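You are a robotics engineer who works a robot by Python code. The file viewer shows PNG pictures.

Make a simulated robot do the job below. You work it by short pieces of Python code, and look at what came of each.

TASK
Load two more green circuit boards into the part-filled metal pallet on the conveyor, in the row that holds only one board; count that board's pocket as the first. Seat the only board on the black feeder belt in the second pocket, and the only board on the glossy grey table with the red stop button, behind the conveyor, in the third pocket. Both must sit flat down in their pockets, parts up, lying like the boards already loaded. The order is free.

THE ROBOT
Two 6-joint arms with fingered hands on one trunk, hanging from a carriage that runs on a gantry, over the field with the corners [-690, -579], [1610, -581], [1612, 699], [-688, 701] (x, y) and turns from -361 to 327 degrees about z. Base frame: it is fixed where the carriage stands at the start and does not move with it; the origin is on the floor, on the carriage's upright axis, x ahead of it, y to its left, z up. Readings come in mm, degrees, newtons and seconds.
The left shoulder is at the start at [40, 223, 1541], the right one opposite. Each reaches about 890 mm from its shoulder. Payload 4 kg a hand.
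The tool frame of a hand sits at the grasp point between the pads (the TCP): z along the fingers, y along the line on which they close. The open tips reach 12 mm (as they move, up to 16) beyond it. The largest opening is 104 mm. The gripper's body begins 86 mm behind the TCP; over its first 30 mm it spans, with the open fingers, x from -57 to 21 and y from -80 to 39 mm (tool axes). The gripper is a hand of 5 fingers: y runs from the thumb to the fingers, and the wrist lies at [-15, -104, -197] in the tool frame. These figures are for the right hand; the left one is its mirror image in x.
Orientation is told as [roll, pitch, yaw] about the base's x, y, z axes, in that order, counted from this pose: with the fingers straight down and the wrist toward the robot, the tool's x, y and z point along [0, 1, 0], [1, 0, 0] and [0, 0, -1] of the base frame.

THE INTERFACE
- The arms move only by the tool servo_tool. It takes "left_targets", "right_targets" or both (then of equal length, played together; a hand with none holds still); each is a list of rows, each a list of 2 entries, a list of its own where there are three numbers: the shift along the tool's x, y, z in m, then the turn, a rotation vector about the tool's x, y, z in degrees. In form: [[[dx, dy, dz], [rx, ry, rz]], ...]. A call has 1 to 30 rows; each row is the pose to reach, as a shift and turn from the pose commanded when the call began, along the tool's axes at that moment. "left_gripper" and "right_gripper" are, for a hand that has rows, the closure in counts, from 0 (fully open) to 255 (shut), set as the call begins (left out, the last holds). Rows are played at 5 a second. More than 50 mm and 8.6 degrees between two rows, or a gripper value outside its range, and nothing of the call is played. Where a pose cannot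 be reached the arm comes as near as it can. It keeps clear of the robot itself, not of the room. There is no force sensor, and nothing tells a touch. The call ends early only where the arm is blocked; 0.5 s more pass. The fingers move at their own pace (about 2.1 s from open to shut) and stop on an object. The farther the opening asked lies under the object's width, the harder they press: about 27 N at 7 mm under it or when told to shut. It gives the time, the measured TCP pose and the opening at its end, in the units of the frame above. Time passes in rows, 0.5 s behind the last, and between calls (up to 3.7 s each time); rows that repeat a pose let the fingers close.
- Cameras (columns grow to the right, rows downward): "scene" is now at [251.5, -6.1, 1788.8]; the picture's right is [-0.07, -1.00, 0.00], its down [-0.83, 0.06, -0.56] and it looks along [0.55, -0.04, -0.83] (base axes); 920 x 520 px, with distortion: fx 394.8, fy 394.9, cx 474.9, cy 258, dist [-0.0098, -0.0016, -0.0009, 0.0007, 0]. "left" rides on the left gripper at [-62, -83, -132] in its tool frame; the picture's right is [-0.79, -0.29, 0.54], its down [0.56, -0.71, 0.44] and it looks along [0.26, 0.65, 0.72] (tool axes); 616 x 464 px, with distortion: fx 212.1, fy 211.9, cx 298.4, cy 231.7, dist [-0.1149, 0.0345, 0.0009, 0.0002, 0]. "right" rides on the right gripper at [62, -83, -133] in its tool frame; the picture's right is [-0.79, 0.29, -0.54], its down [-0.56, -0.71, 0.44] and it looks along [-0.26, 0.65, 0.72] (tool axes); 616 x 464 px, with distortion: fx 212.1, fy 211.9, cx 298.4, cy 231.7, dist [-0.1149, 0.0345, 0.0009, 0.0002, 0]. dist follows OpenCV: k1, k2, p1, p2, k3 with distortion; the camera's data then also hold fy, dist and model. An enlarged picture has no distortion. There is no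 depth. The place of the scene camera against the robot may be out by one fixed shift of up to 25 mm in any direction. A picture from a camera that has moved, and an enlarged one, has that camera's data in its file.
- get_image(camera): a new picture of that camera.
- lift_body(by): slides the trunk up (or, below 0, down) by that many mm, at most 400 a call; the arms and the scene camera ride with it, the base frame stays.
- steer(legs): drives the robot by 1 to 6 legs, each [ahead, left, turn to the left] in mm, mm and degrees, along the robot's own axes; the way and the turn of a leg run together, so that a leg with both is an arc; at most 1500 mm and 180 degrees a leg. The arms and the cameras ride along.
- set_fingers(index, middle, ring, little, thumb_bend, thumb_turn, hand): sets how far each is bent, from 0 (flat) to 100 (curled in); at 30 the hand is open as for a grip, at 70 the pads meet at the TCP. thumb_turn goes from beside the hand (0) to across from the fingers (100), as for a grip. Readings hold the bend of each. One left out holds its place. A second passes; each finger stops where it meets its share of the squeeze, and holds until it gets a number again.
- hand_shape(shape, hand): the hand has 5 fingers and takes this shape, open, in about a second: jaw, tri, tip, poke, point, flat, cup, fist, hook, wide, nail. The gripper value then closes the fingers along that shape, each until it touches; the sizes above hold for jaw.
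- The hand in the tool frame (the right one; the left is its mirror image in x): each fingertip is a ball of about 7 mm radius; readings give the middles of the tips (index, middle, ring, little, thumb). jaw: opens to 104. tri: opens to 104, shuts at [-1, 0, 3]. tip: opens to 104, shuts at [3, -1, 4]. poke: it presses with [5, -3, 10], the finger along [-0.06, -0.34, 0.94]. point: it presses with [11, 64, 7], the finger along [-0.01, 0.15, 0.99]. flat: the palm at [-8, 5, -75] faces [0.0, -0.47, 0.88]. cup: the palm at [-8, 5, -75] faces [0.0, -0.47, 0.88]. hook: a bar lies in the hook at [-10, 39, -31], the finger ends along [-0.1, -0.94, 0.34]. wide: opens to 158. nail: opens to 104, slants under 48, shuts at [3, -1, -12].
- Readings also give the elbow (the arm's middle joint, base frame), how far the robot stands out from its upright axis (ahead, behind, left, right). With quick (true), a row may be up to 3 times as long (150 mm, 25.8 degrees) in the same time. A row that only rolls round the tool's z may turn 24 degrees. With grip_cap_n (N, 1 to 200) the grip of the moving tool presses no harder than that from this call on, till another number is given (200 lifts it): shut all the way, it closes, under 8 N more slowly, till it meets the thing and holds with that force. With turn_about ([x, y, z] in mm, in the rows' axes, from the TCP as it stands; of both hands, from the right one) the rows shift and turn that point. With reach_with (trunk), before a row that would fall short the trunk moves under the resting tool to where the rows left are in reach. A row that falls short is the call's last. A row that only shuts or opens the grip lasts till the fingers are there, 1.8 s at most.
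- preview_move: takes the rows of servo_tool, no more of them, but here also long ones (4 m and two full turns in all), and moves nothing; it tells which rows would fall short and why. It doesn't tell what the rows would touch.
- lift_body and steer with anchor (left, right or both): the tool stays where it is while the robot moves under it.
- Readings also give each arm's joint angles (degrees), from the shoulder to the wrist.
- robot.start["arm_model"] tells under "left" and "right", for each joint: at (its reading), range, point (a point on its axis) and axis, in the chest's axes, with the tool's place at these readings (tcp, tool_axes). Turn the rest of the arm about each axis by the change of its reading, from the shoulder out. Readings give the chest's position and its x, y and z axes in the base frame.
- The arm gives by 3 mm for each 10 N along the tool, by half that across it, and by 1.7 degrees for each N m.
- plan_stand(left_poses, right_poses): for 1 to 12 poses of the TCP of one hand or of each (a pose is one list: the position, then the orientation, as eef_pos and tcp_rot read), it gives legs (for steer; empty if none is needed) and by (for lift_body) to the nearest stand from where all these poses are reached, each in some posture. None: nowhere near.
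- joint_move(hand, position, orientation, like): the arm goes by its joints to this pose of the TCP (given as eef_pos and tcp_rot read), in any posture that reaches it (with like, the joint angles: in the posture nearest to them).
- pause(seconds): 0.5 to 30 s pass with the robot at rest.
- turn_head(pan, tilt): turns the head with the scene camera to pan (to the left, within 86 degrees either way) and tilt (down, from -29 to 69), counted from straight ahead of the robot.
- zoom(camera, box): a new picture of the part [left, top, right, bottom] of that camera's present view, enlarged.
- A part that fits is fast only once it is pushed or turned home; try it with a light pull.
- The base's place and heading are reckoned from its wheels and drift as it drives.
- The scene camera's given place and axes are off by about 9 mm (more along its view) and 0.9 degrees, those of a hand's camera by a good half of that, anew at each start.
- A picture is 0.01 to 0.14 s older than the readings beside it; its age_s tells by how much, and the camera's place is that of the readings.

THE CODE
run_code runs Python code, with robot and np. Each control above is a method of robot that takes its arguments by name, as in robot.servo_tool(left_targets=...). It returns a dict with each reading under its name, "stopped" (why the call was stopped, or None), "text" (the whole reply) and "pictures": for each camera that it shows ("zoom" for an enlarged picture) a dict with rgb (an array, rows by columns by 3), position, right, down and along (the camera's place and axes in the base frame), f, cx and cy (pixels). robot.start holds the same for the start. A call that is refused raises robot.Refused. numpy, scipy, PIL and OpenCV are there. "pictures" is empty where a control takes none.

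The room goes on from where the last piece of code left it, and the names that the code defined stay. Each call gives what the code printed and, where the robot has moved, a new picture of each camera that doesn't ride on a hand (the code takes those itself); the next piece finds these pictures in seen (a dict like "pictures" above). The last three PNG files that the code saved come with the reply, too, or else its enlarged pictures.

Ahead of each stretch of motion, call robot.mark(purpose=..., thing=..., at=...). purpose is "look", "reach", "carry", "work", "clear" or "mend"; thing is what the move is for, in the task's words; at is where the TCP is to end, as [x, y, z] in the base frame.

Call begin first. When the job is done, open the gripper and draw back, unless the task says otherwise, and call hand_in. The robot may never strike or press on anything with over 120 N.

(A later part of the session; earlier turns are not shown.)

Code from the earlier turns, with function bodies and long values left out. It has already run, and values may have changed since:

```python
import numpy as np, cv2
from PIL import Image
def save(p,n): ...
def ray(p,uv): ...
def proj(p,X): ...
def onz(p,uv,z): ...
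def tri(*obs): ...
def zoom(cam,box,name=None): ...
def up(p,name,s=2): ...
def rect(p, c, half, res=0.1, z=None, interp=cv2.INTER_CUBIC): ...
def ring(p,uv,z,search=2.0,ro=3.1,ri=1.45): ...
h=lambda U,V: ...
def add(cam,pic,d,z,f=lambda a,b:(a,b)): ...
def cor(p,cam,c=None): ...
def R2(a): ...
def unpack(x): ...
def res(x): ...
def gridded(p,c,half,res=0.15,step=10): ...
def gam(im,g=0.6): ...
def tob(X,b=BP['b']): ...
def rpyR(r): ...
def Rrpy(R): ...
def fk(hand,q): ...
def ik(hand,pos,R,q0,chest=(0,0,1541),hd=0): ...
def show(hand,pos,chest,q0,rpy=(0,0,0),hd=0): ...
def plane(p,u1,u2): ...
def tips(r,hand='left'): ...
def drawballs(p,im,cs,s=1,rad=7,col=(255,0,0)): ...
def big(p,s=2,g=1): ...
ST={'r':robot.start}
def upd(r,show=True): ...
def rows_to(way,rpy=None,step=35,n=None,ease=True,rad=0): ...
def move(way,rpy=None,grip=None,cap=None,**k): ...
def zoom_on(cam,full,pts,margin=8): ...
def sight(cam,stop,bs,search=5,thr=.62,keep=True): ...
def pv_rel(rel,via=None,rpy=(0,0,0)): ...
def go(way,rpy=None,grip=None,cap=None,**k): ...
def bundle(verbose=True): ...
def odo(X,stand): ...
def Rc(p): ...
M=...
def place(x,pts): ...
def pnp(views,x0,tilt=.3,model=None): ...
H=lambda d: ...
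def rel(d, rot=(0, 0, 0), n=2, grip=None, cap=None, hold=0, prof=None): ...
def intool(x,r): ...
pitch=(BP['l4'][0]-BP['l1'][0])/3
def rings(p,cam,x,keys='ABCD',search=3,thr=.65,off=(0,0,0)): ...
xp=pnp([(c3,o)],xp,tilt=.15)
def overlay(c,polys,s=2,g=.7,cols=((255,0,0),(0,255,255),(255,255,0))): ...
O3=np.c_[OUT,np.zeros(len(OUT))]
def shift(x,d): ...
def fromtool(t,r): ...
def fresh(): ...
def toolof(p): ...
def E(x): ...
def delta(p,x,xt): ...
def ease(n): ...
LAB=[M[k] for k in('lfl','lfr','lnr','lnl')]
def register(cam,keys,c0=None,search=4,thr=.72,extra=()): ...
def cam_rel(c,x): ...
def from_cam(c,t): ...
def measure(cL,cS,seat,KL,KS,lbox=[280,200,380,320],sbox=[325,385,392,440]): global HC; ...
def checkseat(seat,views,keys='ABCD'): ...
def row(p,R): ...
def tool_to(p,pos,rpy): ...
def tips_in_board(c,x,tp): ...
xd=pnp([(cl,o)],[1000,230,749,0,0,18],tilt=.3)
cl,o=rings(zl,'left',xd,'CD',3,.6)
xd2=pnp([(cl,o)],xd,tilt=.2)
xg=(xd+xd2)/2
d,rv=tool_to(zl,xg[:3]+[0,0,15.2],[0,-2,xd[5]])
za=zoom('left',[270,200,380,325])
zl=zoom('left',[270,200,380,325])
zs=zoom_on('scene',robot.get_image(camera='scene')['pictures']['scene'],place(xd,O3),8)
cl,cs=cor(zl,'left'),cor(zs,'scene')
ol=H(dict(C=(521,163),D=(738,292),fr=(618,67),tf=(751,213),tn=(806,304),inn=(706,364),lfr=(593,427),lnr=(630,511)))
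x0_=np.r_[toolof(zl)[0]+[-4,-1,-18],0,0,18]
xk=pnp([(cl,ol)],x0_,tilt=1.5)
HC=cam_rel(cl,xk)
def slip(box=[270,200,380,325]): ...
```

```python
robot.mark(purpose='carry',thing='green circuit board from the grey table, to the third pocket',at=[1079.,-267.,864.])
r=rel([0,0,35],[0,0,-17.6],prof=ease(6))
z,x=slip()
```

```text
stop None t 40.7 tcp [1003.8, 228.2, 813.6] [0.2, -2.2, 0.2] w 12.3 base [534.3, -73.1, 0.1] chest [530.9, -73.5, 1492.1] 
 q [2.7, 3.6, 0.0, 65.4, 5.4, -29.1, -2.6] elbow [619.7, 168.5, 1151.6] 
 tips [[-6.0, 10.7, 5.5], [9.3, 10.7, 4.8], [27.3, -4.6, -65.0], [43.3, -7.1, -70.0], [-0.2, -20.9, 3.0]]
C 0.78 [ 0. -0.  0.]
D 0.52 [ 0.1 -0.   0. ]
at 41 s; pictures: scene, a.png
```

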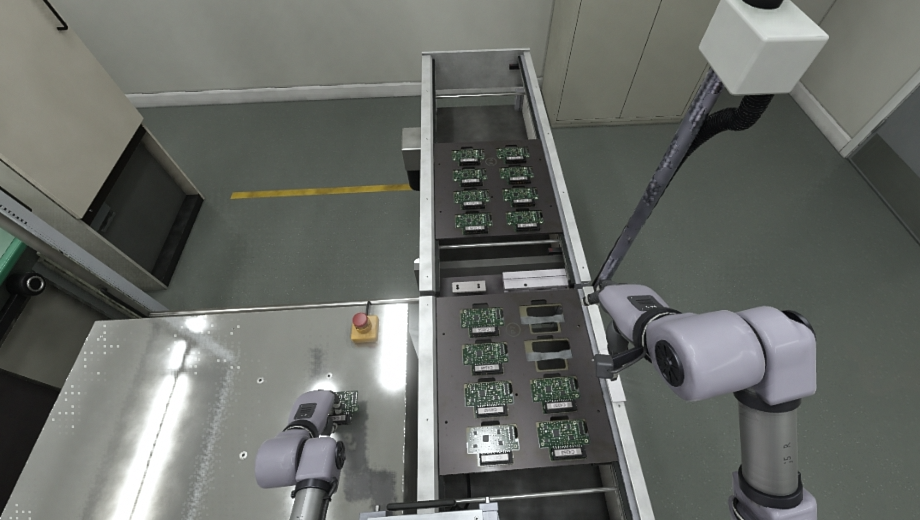

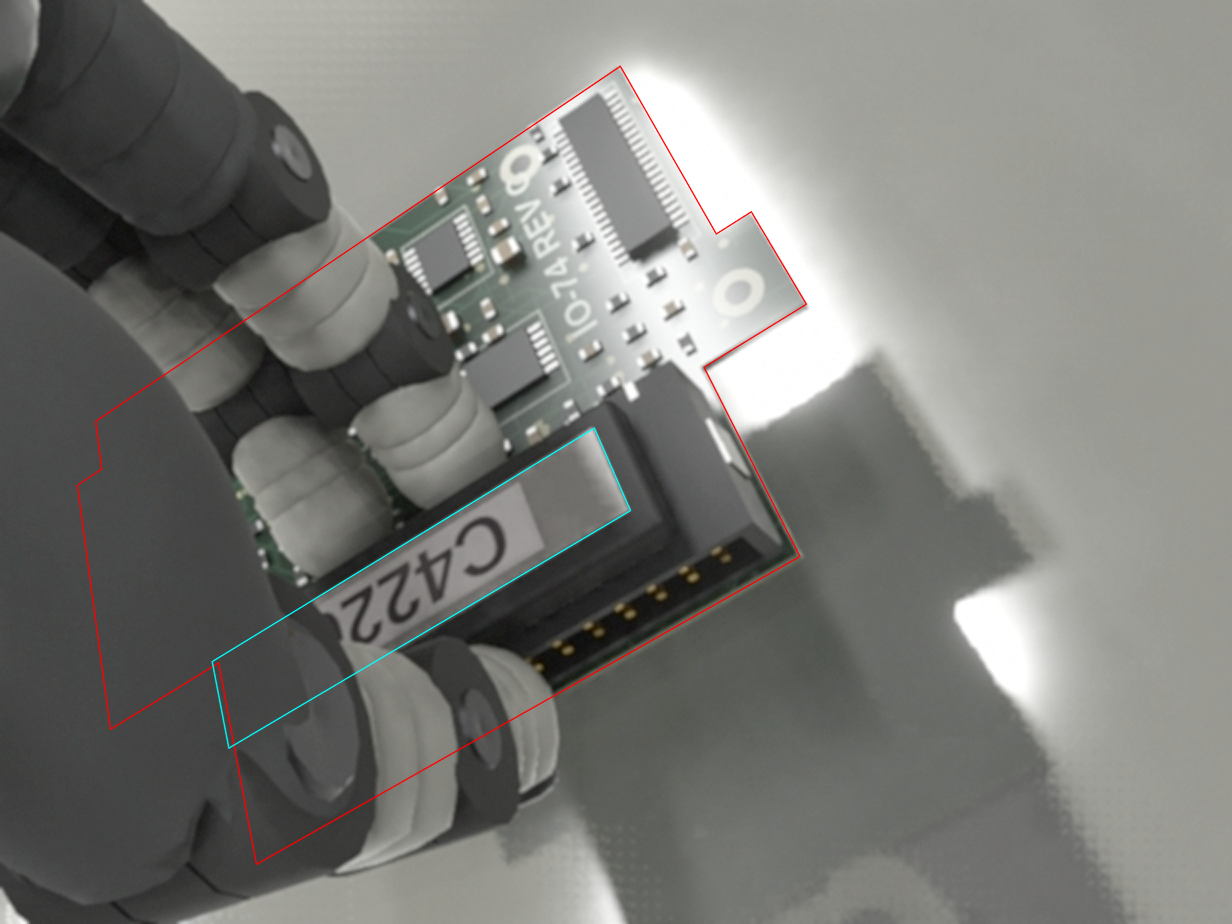

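```python
r=go([[1034,180,940]],n=8)
z,x=slip()
assert r['left_width']>11.5
upd(robot.steer(legs=[[45,-445,0]]))
z,x=slip();print(x)
L=robot.get_image(camera='left')['pictures']['left'];up(L,'b')
```

```text
stop None t 42.7 tcp [1035.0, 180.7, 939.1] [0.2, -2.2, 0.3] w 12.3 base [534.3, -73.1, 0.1] chest [530.8, -73.5, 1492.1] 
 q [1.7, -2.6, 0.0, 90.6, -2.9, -53.1, 0.3] elbow [609.5, 133.5, 1149.5] 
 tips [[-6.3, 10.4, 6.0], [9.3, 10.7, 4.8], [27.3, -4.6, -65.0], [43.3, -7.1, -70.0], [-0.2, -20.9, 3.0]]
C 0.59 [ 0.1 -0.   0. ]
D 0.78 [ 0.1 -0.   0. ]
stop None t 45.5 tcp [1078.8, -267.1, 939.1] [0.2, -2.2, 0.3] w 12.3 base [574.7, -521.7, 0.1] chest [575.8, -521.7, 1491.2] 
 q [1.7, -2.6, 0.0, 90.7, -2.9, -53.2, 0.3] elbow [655.8, -315.8, 1148.1] 
 tips [[-6.3, 11.4, 5.9], [9.3, 10.7, 4.8], [27.0, -4.4, -65.0], [43.3, -7.1, -70.0], [-0.2, -20.9, 3.0]]
C 0.84 [-0.2 -0.4  0. ]
D 0.91 [ 0.3 -0.2  0. ]
[1072.59 -267.55  922.16    1.69   -0.09    0.29]
at 45 s; pictures: scene, a.png, b.png
```

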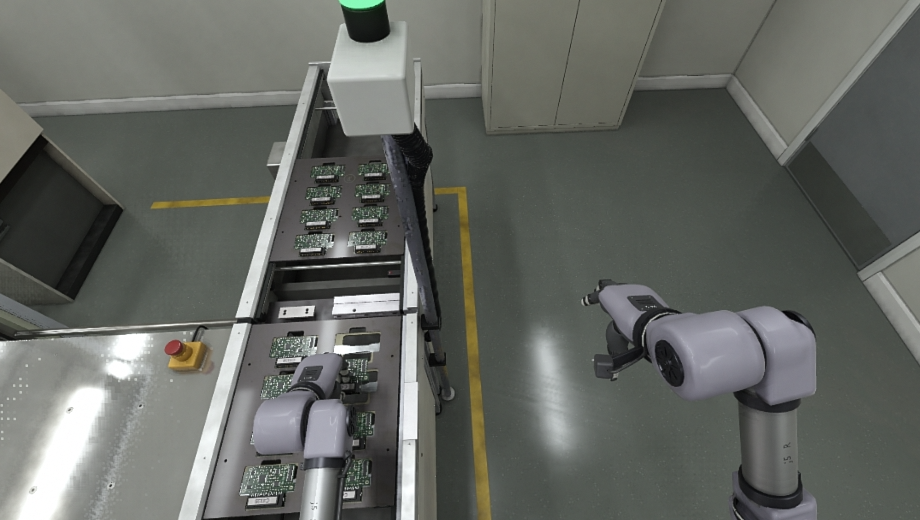

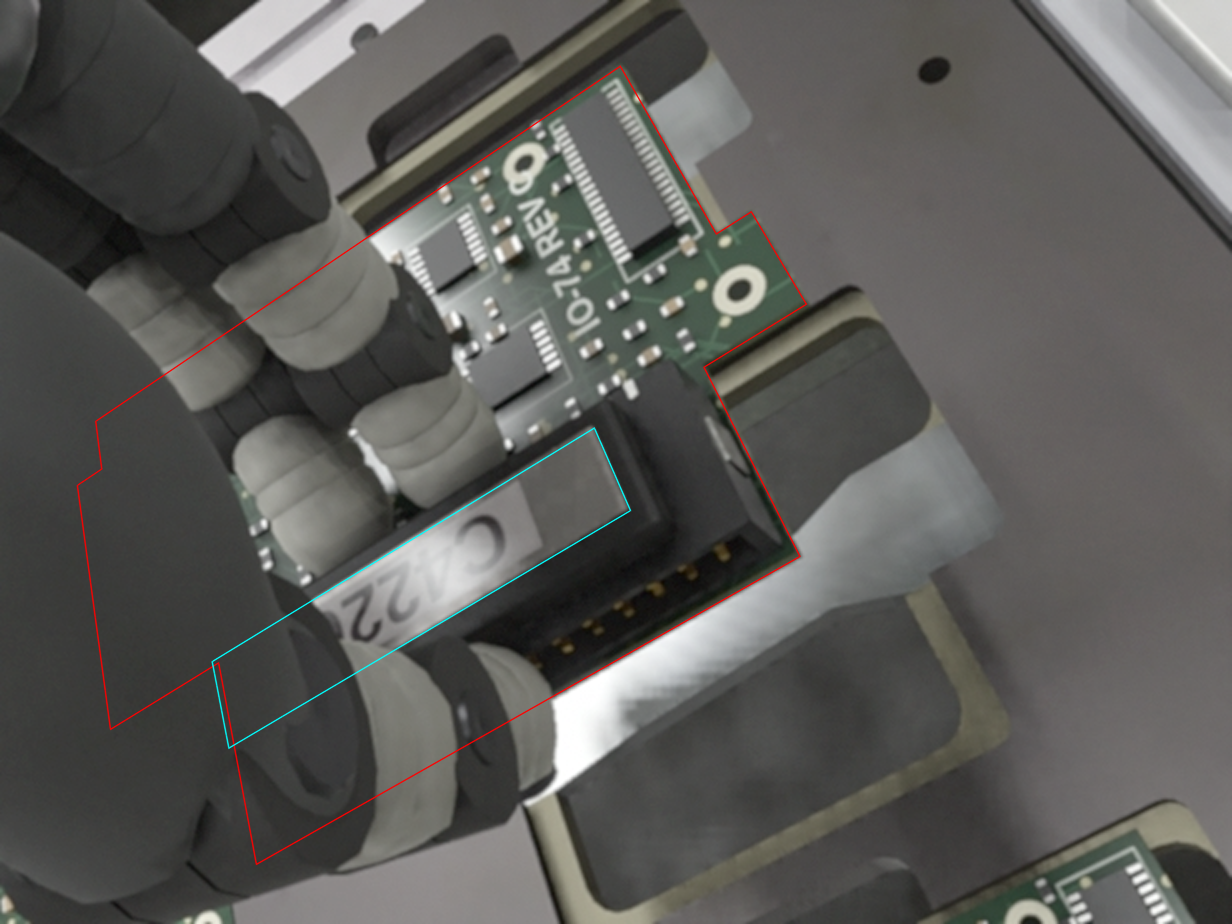

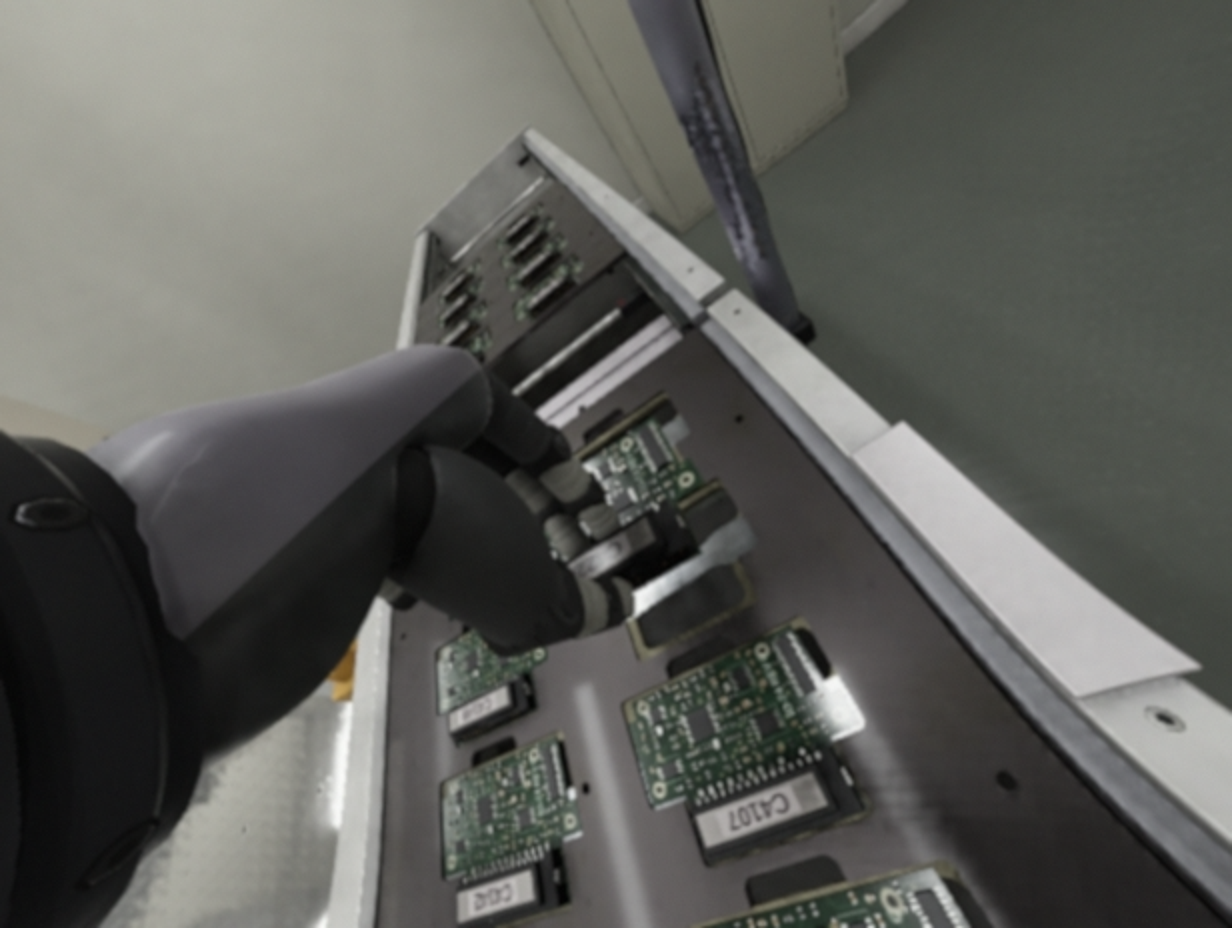

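```python
seat3=shift(xp,[2*pitch-.3,0,0]);print(seat3)
KL3=[b+k for b in('p2','l2','l3') for k in 'ABCD']+['p1C']
KS3=['p2C','p2D','p1C','p1D','l1A','l1B','l1C','l1D','l2A','l2B','l3A','l3B','l4A','l4B','l4C','l4D']
cL=register('left',KL3,search=6);cS=register('scene',KS3,search=6)
hl=zoom('left',[280,200,380,320]);hs=zoom('scene',[318,345,385,400])
cl,cs=cor(hl,'left',cL),cor(hs,'scene',cS);x=from_cam(cl,HC)
overlay(cl,[place(x,O3),place(seat3,O3+[0,0,1.4]),place(x,LAB)]).save('a.png')
overlay(cs,[place(x,O3),place(seat3,O3+[0,0,1.4]),place(x,LAB)]).save('b.png')
print(x-seat3)
```

```text
[1072.83 -267.31  846.39   -0.03   -0.     -0.16]
left corr [-1.   -1.15 -0.57 -0.11  0.08  0.06] p2A 0.07 p2B 0.02 p2C 0.04 l2A 0.04 l2B 0.05 l2C 0.05 l2D 0.06 l3B 0.05 l3D 0.06
scene corr [-0.89 -0.57 -1.37 -0.07  0.06 -0.  ] p2C 0.05 p2D 0.02 p1C 0.05 p1D 0.10 l1A 0.05 l1B 0.03 l1C 0.03 l1D 0.09 l3A 0.11 l3B 0.04 l4A 0.10 l4B 0.15 l4C 0.06 l4D 0.08
[ 0.08 -0.23 77.05  1.73  0.07  0.43]
at 45 s; pictures: a.png, b.png
```

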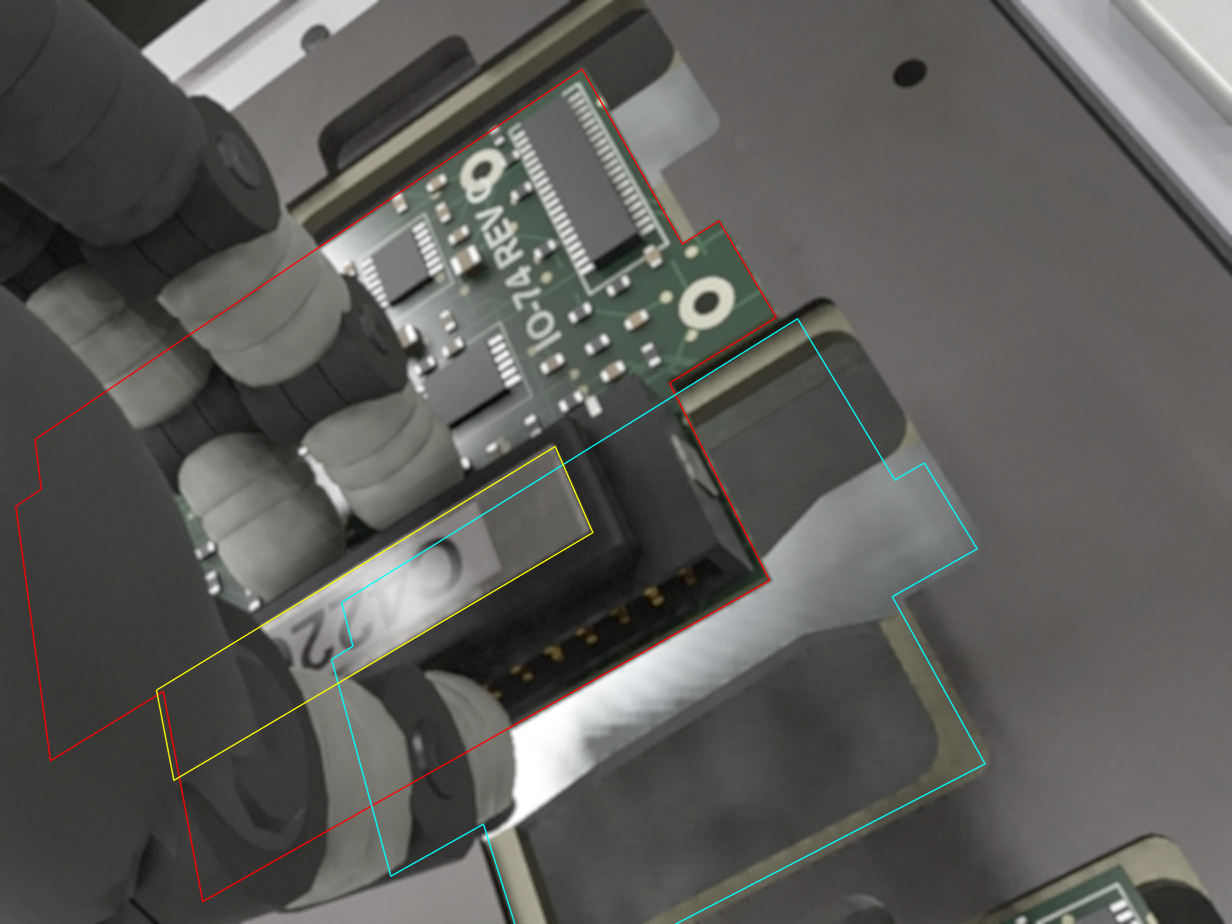

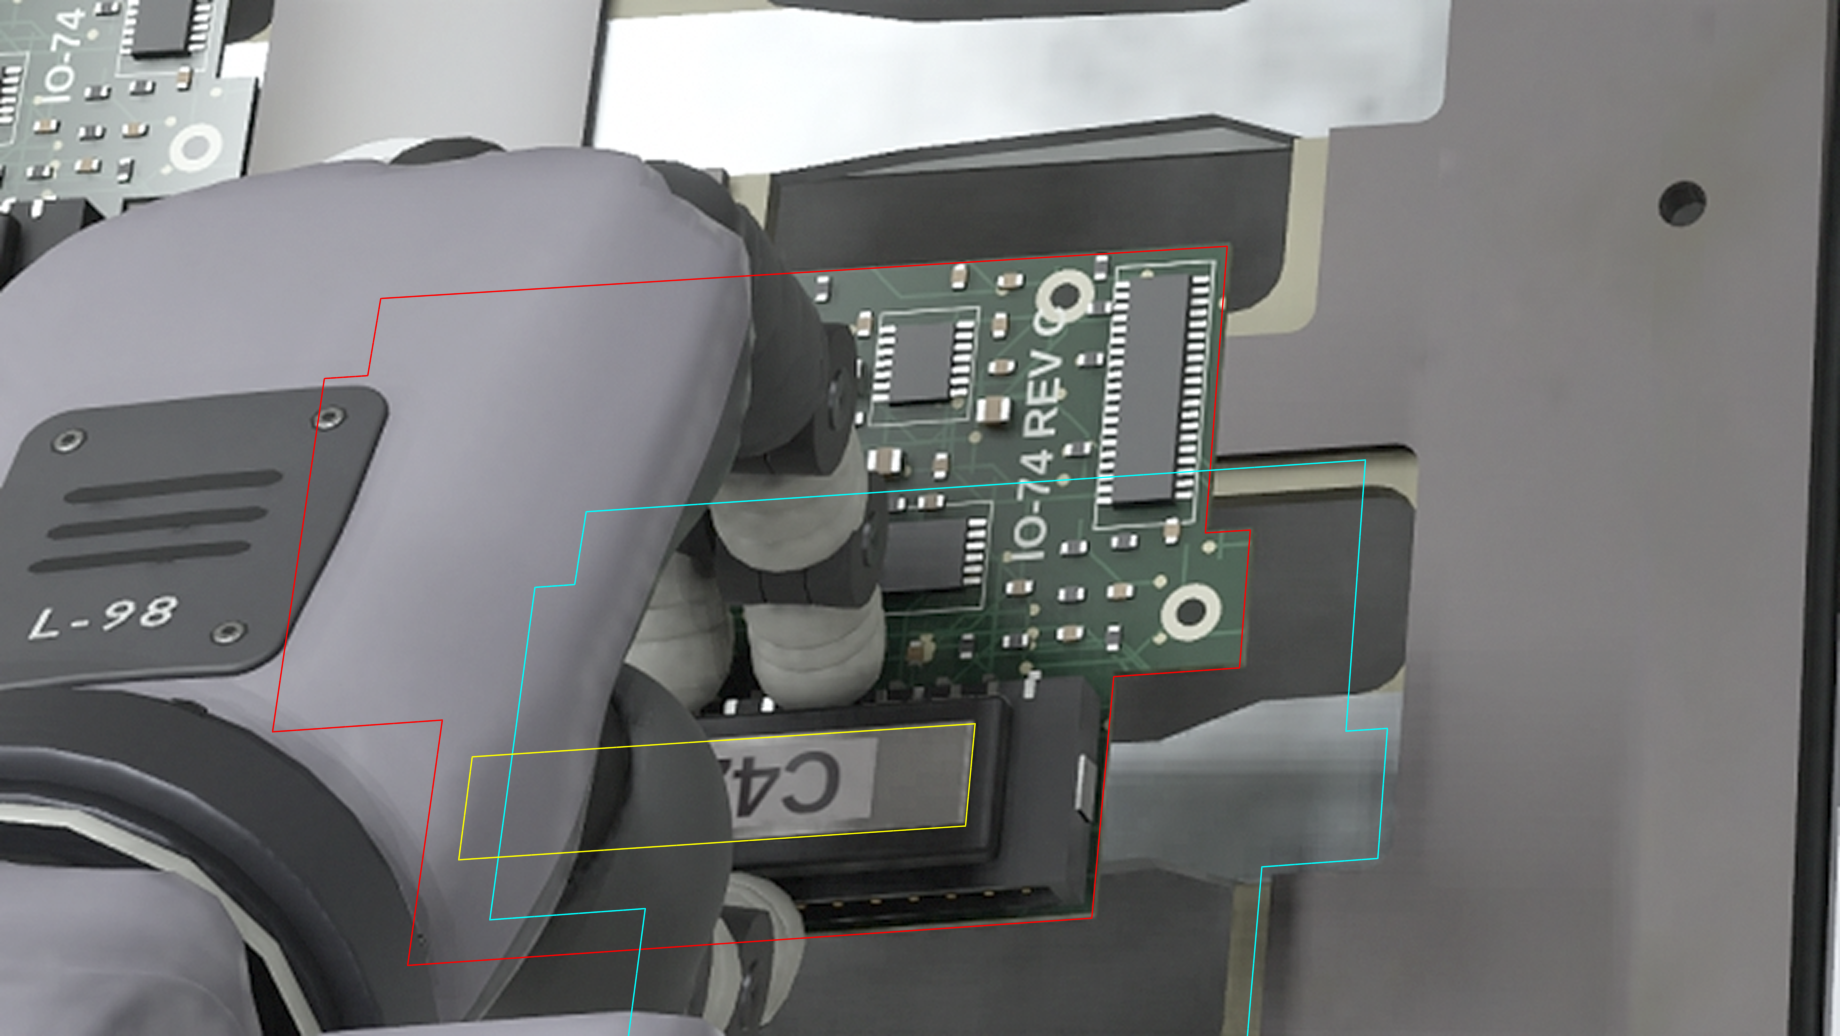

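```python
_,ol=rings(hl,'left',x,'CD');
ol={k:ring(cl,proj(cl,place(x,[M[k]]))[0],x[2],3)[0] for k in 'CD'};os_={k:ring(cs,proj(cs,place(x,[M[k]]))[0],x[2],3)[0] for k in 'CD'}
ol.update(H(dict(fr=(584,69),tf=(720,221),tn=(776,316),lfr=(555,447),lnr=(592,532))))
os_.update(H(dict(fr=(1230,245),tf=(1252,529),tn=(1242,664),lfr=(974,723),lnr=(965,825))))
x=pnp([(cl,ol),(cs,os_)],x,tilt=1.5);HC=cam_rel(cl,x);print(x-seat3)
xc=x.copy();xc[3]*=.8
d,rv=delta(hl,xc,seat3+[0,0,6.5,0,0,0]);print(d,rv)
r=rel(d,rv,prof=ease(6),hold=1)
SB=[322,372,389,427]
x,hl,hs,cL,cS=measure(cL,cS,seat3,KL3,KS3,sbox=SB)
```

```text
pose [1073.38 -267.54  922.32    0.78    0.06    0.04] sd [0.15 0.09 0.31 0.33 0.16 0.1 ] rms px 0.43
[ 0.56 -0.23 75.94  0.81  0.07  0.2 ]
[ -0.58   0.41 -69.42] [-0.65 -0.07 -0.2 ]
stop None t 47.0 tcp [1078.7, -267.1, 871.1] [-0.4, -2.2, 0.3] w 12.3 base [574.7, -522.0, 0.1] chest [575.8, -522.2, 1491.2] 
 q [3.7, -1.8, 0.0, 75.4, -2.0, -40.0, 1.0] elbow [667.6, -310.6, 1151.7] 
 tips [[-6.3, 11.4, 5.9], [9.3, 10.7, 4.8], [27.0, -4.4, -65.0], [43.3, -7.1, -70.0], [-0.2, -20.9, 3.0]]
left corr [-0.05  0.59 -0.95 -0.16  0.03  0.01] p2B 0.05 p2C 0.03 l2C 0.16 l2D 0.07 l3B 0.06 l3D 0.13
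scene corr [-0.84 -0.42 -1.33 -0.06  0.06  0.01] p2D 0.02 p1D 0.07 l1A 0.10 l1B 0.01 l1C 0.07 l1D 0.07 l2A 0.03 l2B 0.09 l3A 0.06 l3B 0.07 l4A 0.06 l4B 0.13 l4C 0.09 l4D 0.08
rigid offset [ 0.43 -0.25  6.71  0.22  0.08  0.18]
C 0.84 [0.1 0.  0. ] C 0.23 [-1.1  0.8  0. ] stereo vs seat [-1.37 -0.25  8.59] [0.4, 0.4]
D 0.91 [ 0.3 -0.1  0. ] D 0.88 [ 0.1 -0.3  0. ] stereo vs seat [ 0.59 -0.42  6.79] [0.1, 0.1]
at 47 s; pictures: scene, a.png, b.png
```

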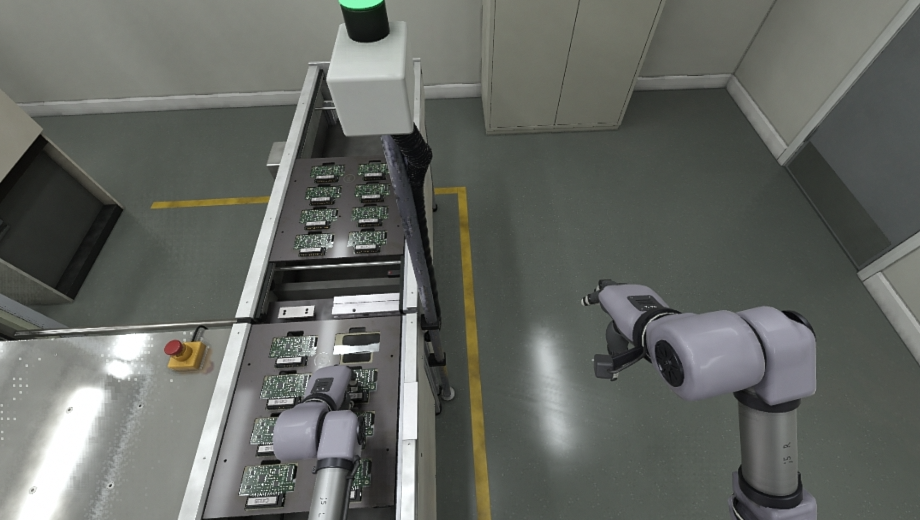

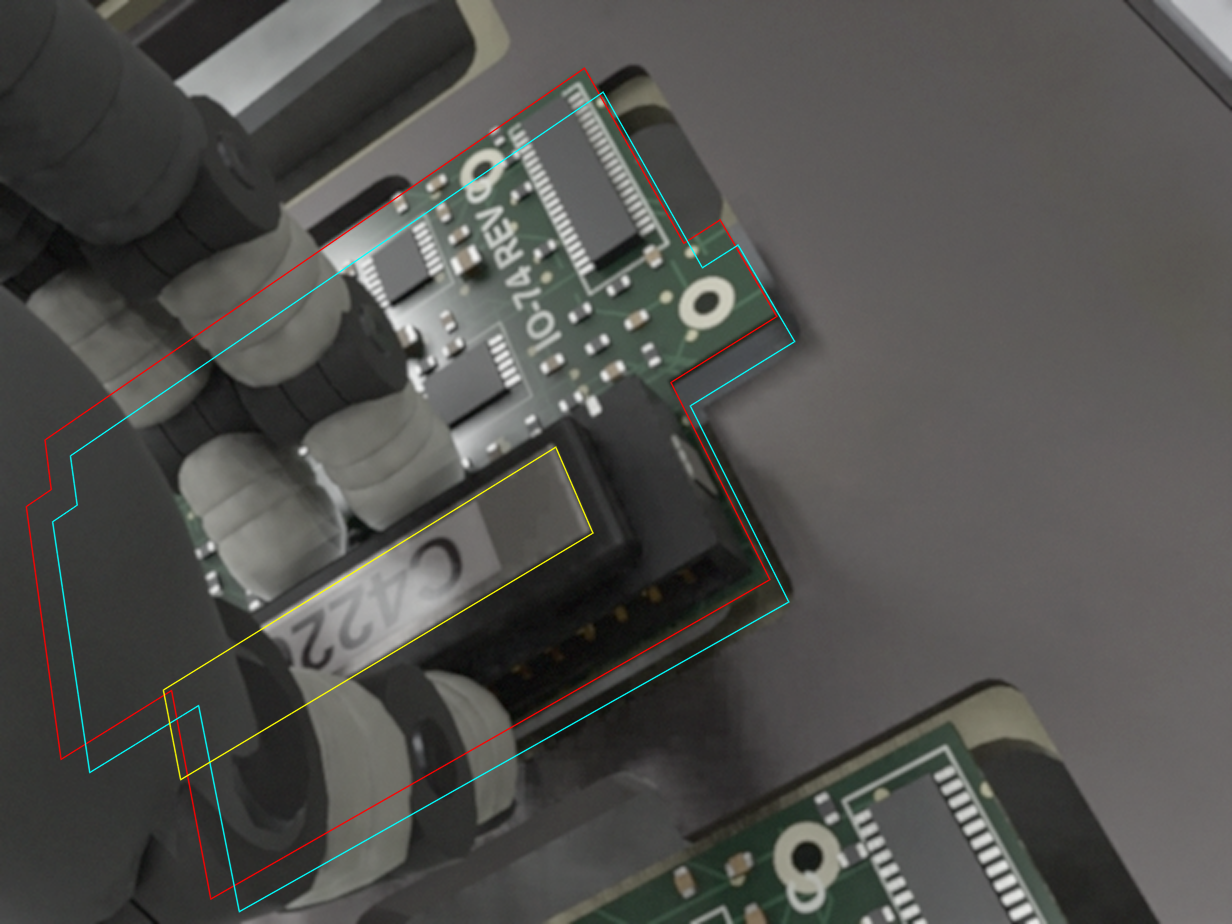

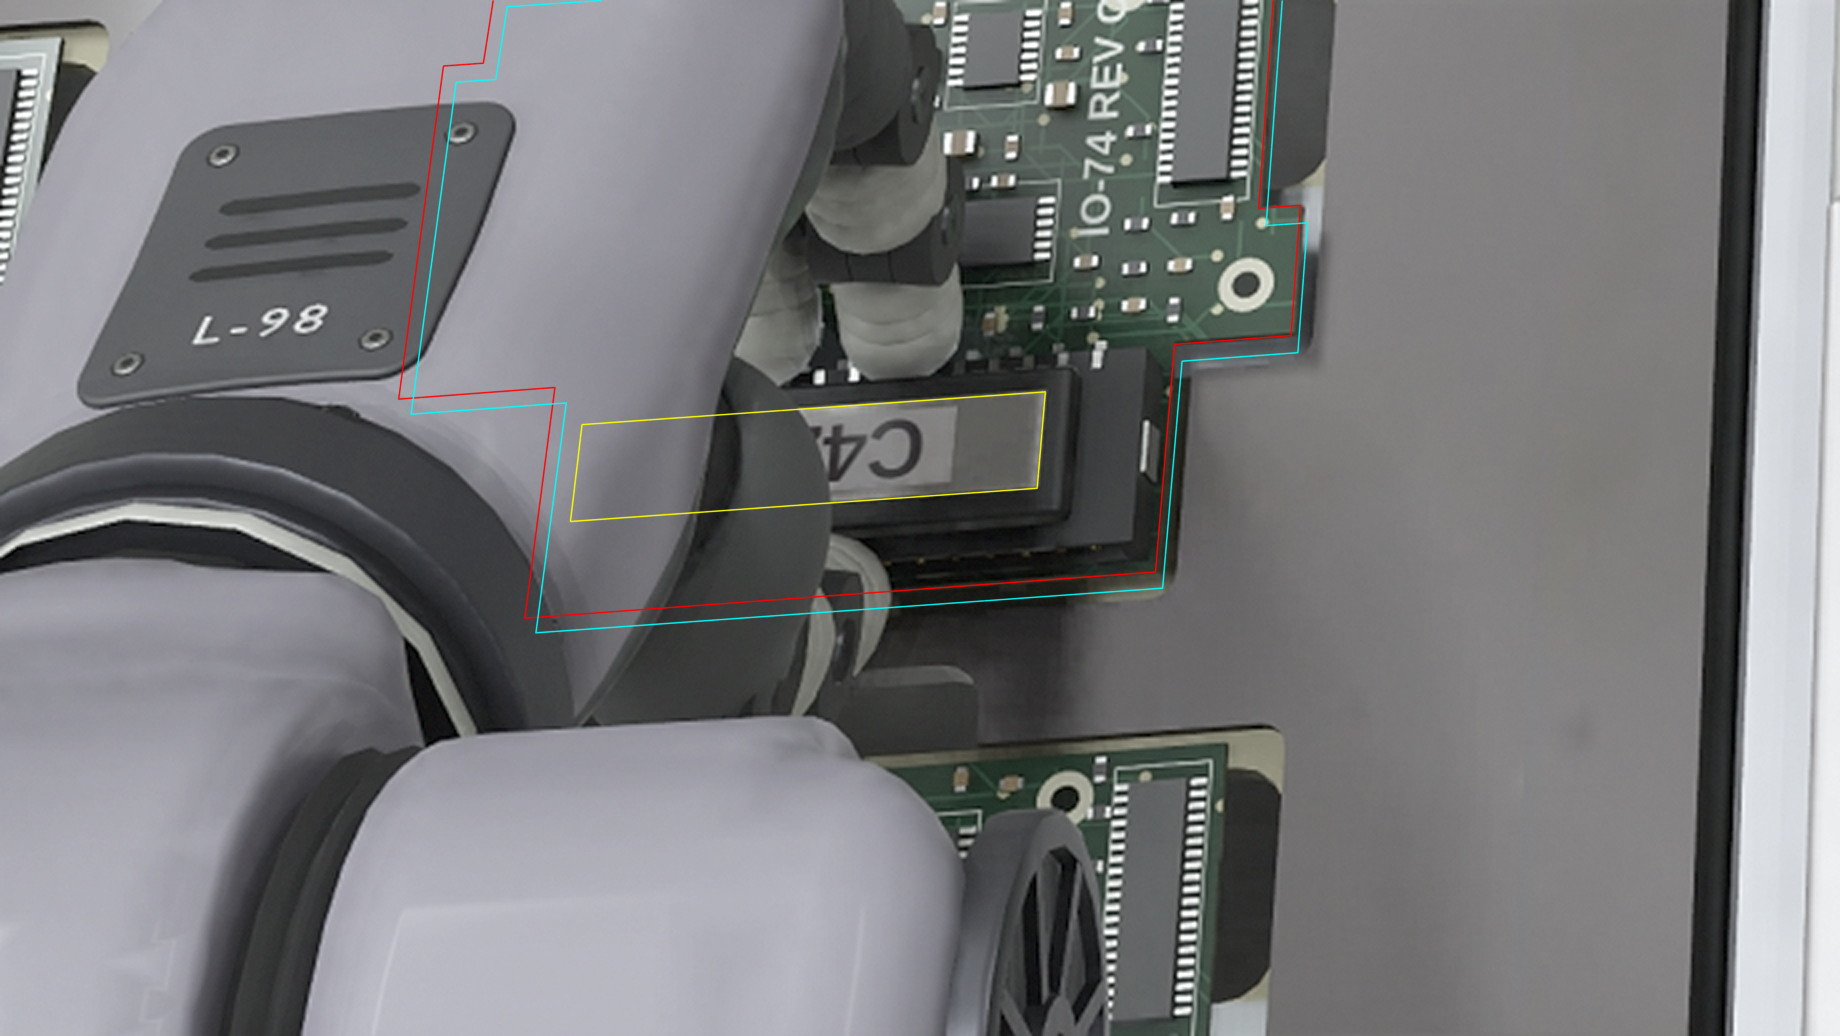

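```python
R0_=rpyR(ST['r']['left_tcp_rot']);rv=list(R0_.T@[-.1,0,-.15])
rows=[[list(R0_.T@np.array([-.5,.2,z])/1000),rv] for z in(-2,-4.5,-6.8)]
r=upd(robot.servo_tool(left_targets=rows))
SB=[322,360,389,410]
x,hl,hs,cL,cS=measure(cL,cS,seat3,KL3,KS3,sbox=SB)
```

```text
stop None t 47.9 tcp [1076.8, -268.9, 862.4] [-0.4, -2.2, 0.3] w 12.3 base [574.7, -522.0, 0.1] chest [575.8, -522.2, 1491.2] 
 q [3.8, -1.8, 0.0, 74.0, -2.1, -38.7, 1.1] elbow [667.3, -310.2, 1150.7] 
 tips [[-6.3, 11.4, 5.9], [9.3, 10.7, 4.8], [27.0, -4.4, -65.0], [43.3, -7.1, -70.0], [-0.2, -20.9, 3.0]]
left corr [ 0.13 -1.65 -2.68 -0.22  0.    0.03] p2B 0.01 p2C 0.04 l2B 0.07 l2C 0.18 l2D 0.09 l3B 0.11 l3D 0.08
scene corr [-0.66 -0.43 -1.14 -0.07  0.04  0.01] p2C 0.06 p2D 0.03 p1D 0.08 l1A 0.08 l1B 0.03 l1C 0.09 l1D 0.10 l2A 0.07 l2B 0.04 l3A 0.08 l3B 0.06 l4A 0.06 l4B 0.15 l4C 0.07 l4D 0.08
rigid offset [-0.99 -0.43 -0.03  0.3   0.13  0.2 ]
C 0.84 [ 0.1 -0.1  0. ] C 0.78 [ 0.  -0.4  0. ] stereo vs seat [-0.97 -0.55 -0.21] [0.1, 0.1]
D 0.91 [ 0.2 -0.1  0. ] D 0.88 [ 0.  -0.3  0. ] stereo vs seat [-0.91 -0.62 -0.01] [0.1, 0.1]
at 48 s; pictures: scene, a.png, b.png
```

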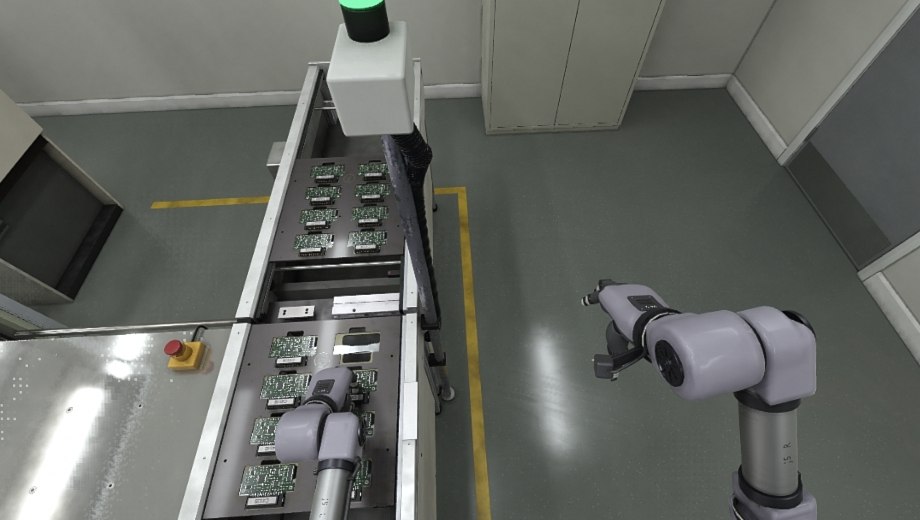

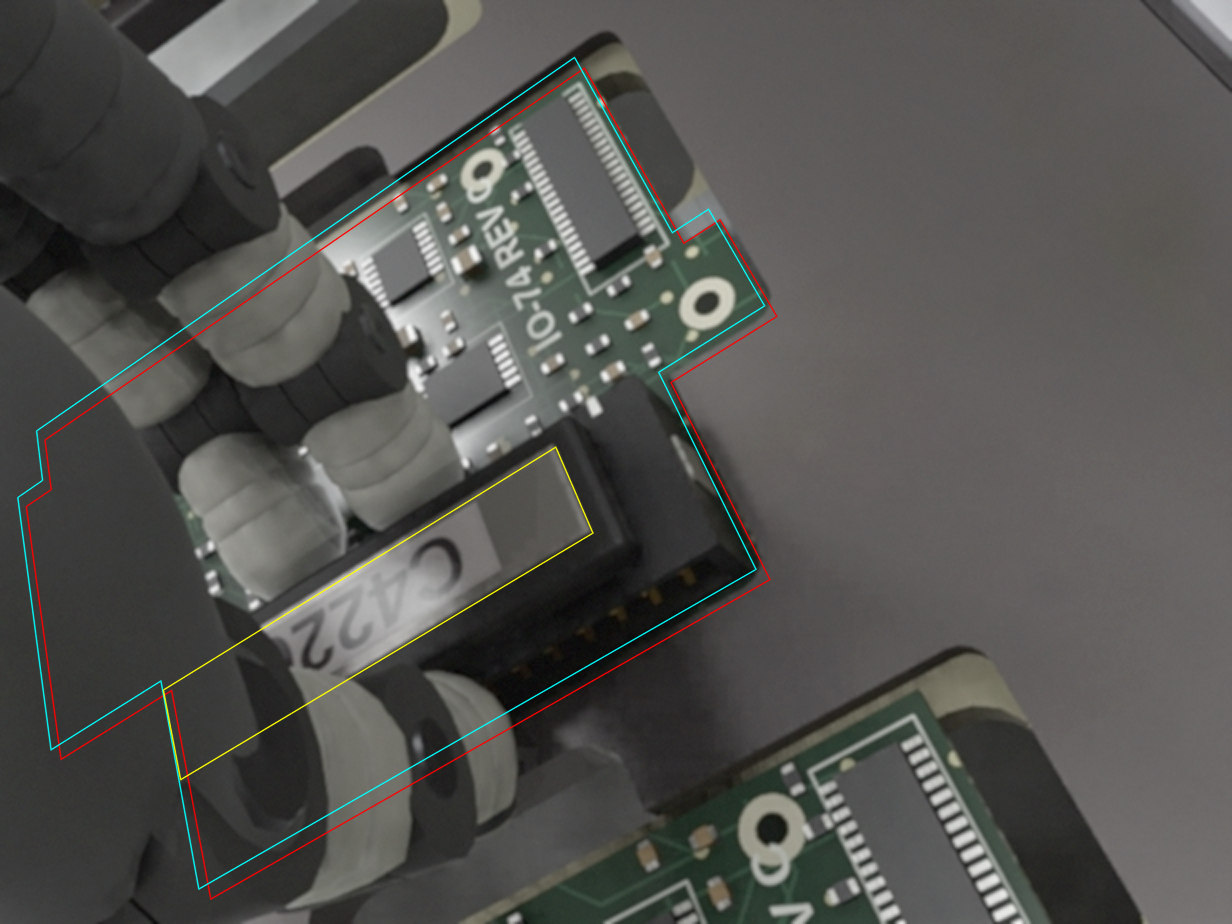

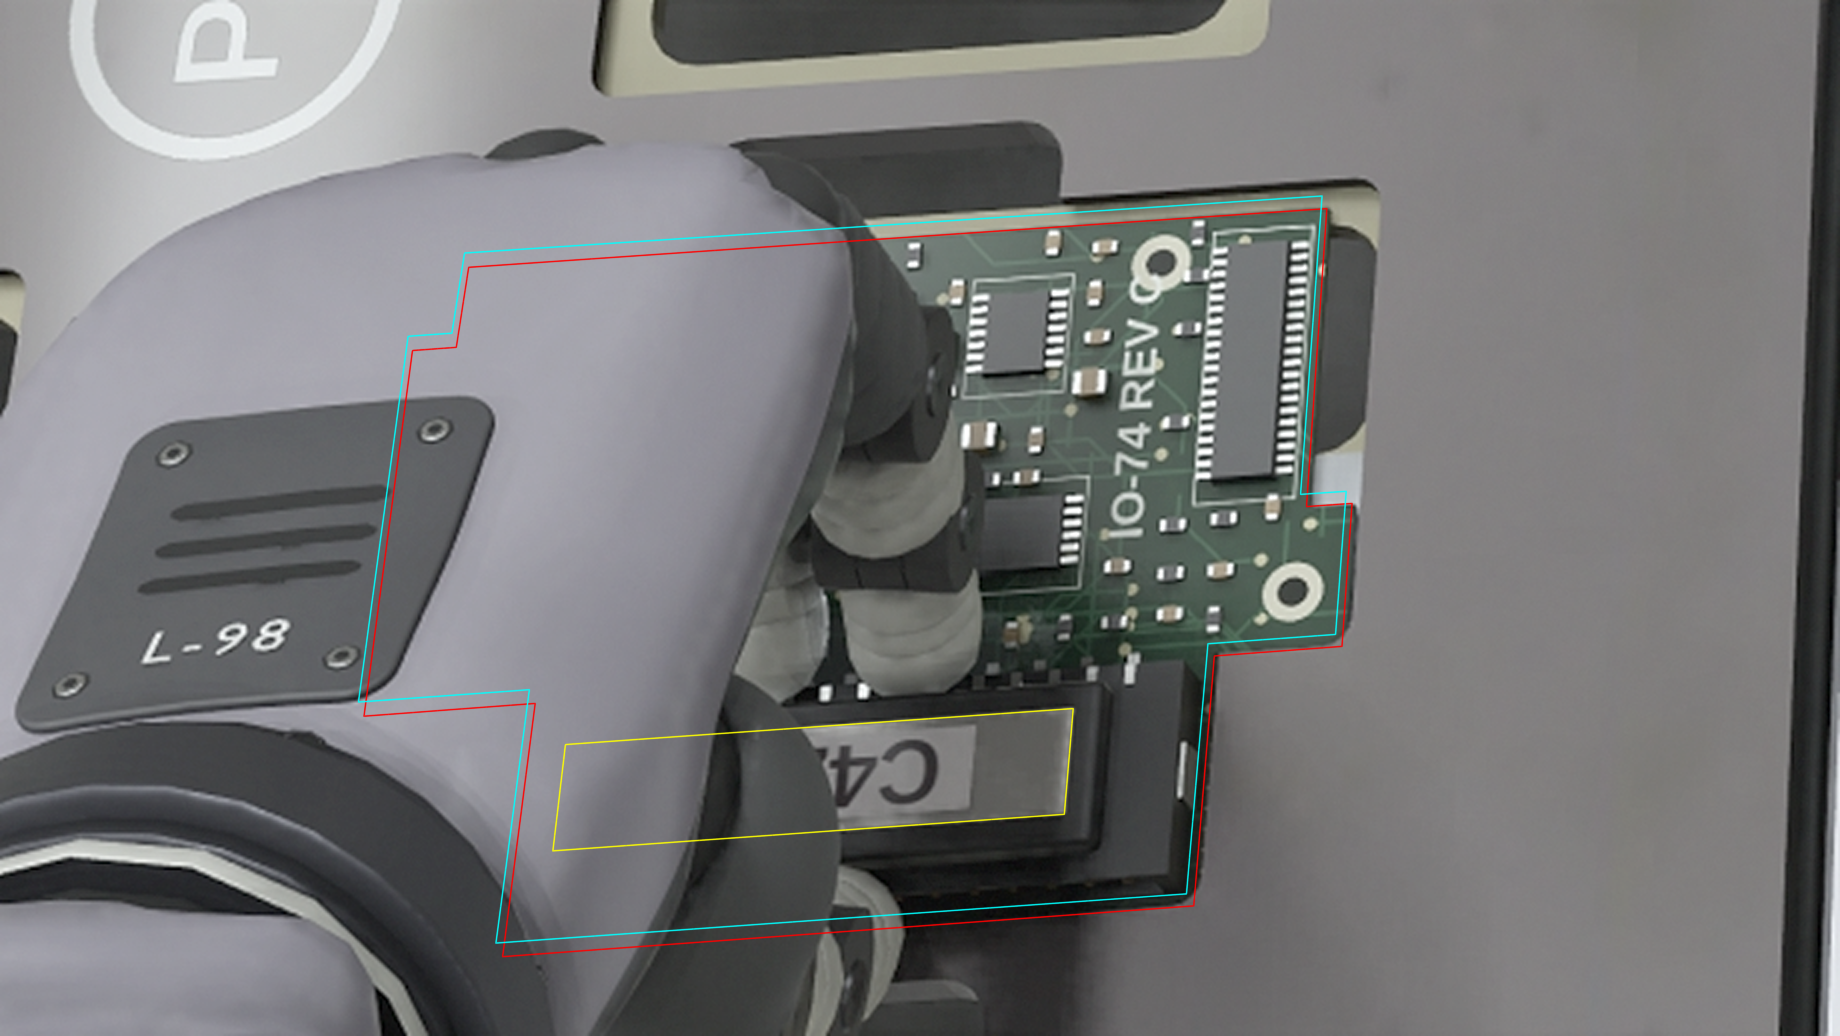

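```python
rel([.8,.3,0],n=1)
robot.mark(purpose='clear',thing='green circuit board seated in the third pocket',at=[1060.,-200.,1000.])
rel([0,0,2],prof=[0,.3,1],grip=170)
p=np.array(ST['r']['left_eef_pos'])
r=go([p+[0,0,55],[1060,-200,1000]],[0,0,0],rad=30,n=8,grip=0) if False else None
# first clear the connector, then open fully on the way up
r=go([p+[0,0,55],[1060,-200,1000]],[0,0,0],rad=30,n=8)
cS=register('scene',['p1A','p1B','p1C','p1D','p2C','p2D','l1A','l1B','l1D','l4A','l4B','l4C','l4D'],cS);cL=register('left',[b+k for b in('p2','l2','l3','p1') for k in 'ABCD'])
fs=robot.get_image(camera='scene')['pictures']['scene'];fl=robot.get_image(camera='left')['pictures']['left']
zs=zoom_on('scene',fs,place(seat3,O3),8);zl=zoom_on('left',fl,place(seat3,O3),10)
cs,cl=cor(zs,'scene',cS),cor(zl,'left',cL)
checkseat(seat3,[cl,cs])
Image.fromarray(big(zl,2,.7)).save('a.png');Image.fromarray(big(zs,2,.7)).save('b.png')
zoom('scene',[230,320,410,519],'c');
```

```text
stop None t 48.5 tcp [1079.8, -266.0, 863.3] [-0.4, -2.2, 0.3] w 12.3 base [574.7, -522.0, 0.1] chest [575.9, -522.2, 1491.2] 
 q [4.0, -1.6, 0.0, 73.8, -2.0, -38.7, 1.0] elbow [672.0, -310.3, 1153.0] 
 tips [[-6.3, 11.4, 5.9], [9.3, 10.7, 4.8], [27.0, -4.4, -65.0], [43.3, -7.1, -70.0], [-0.2, -20.9, 3.0]]
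stop None t 50.5 tcp [1078.6, -266.8, 865.8] [-0.4, -2.2, 0.3] w 35.2 base [574.7, -522.0, 0.1] chest [575.8, -522.2, 1491.2] 
 q [3.9, -1.7, 0.0, 74.2, -2.0, -39.0, 1.0] elbow [668.3, -308.7, 1151.9] 
 tips [[-8.2, 25.1, 4.3], [10.3, 25.1, 3.9], [26.1, -8.7, -56.1], [42.2, -10.4, -61.2], [0.1, -26.7, 3.4]]
stop None t 52.4 tcp [1059.1, -200.6, 1000.7] [0.0, -0.2, -0.3] w 35.2 base [574.7, -522.0, 0.1] chest [575.8, -522.2, 1491.2] 
 q [-0.4, 10.2, 0.0, 103.8, 9.0, -66.0, 2.5] elbow [643.3, -239.2, 1152.7] 
 tips [[-8.2, 25.1, 4.3], [10.3, 25.1, 3.9], [26.1, -8.7, -56.1], [42.2, -10.4, -61.2], [0.4, -24.9, 3.1]]
scene corr [-0.59 -0.27 -0.81 -0.06  0.02  0.01] p1A 0.14 p1B 0.03 p1C 0.06 p1D 0.04 p2C 0.06 p2D 0.04 l1D 0.16 l4A 0.12 l4C 0.01 l4D 0.10
left corr [ 0.41 -0.12 -1.48 -0.03 -0.12  0.1 ] p2A 0.05 p2B 0.04 p2C 0.05 p2D 0.05 l2A 0.06 l2B 0.04 l2C 0.06 l2D 0.10 l3C 0.12 l3D 0.03 p1A 0.13 p1C 0.03 p1D 0.01
A 0.87 [0.4 0.1 0. ] A 0.63 [ 0.3 -0.   0. ] stereo None
B 0.92 [0.4 0.4 0. ] B 0.89 [0.4 0.3 0. ] stereo [ 0.54  0.46 -0.36]
C 0.86 [-0.1  0.1  0. ] C 0.79 [-0.1  0.1  0. ] stereo [-0.07  0.05 -0.01]
D 0.91 [-0.3  0.3  0. ] D 0.89 [-0.3  0.3  0. ] stereo [-0.31  0.28 -0.01]
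at 52 s; pictures: scene, a.png, b.png, c.png
```

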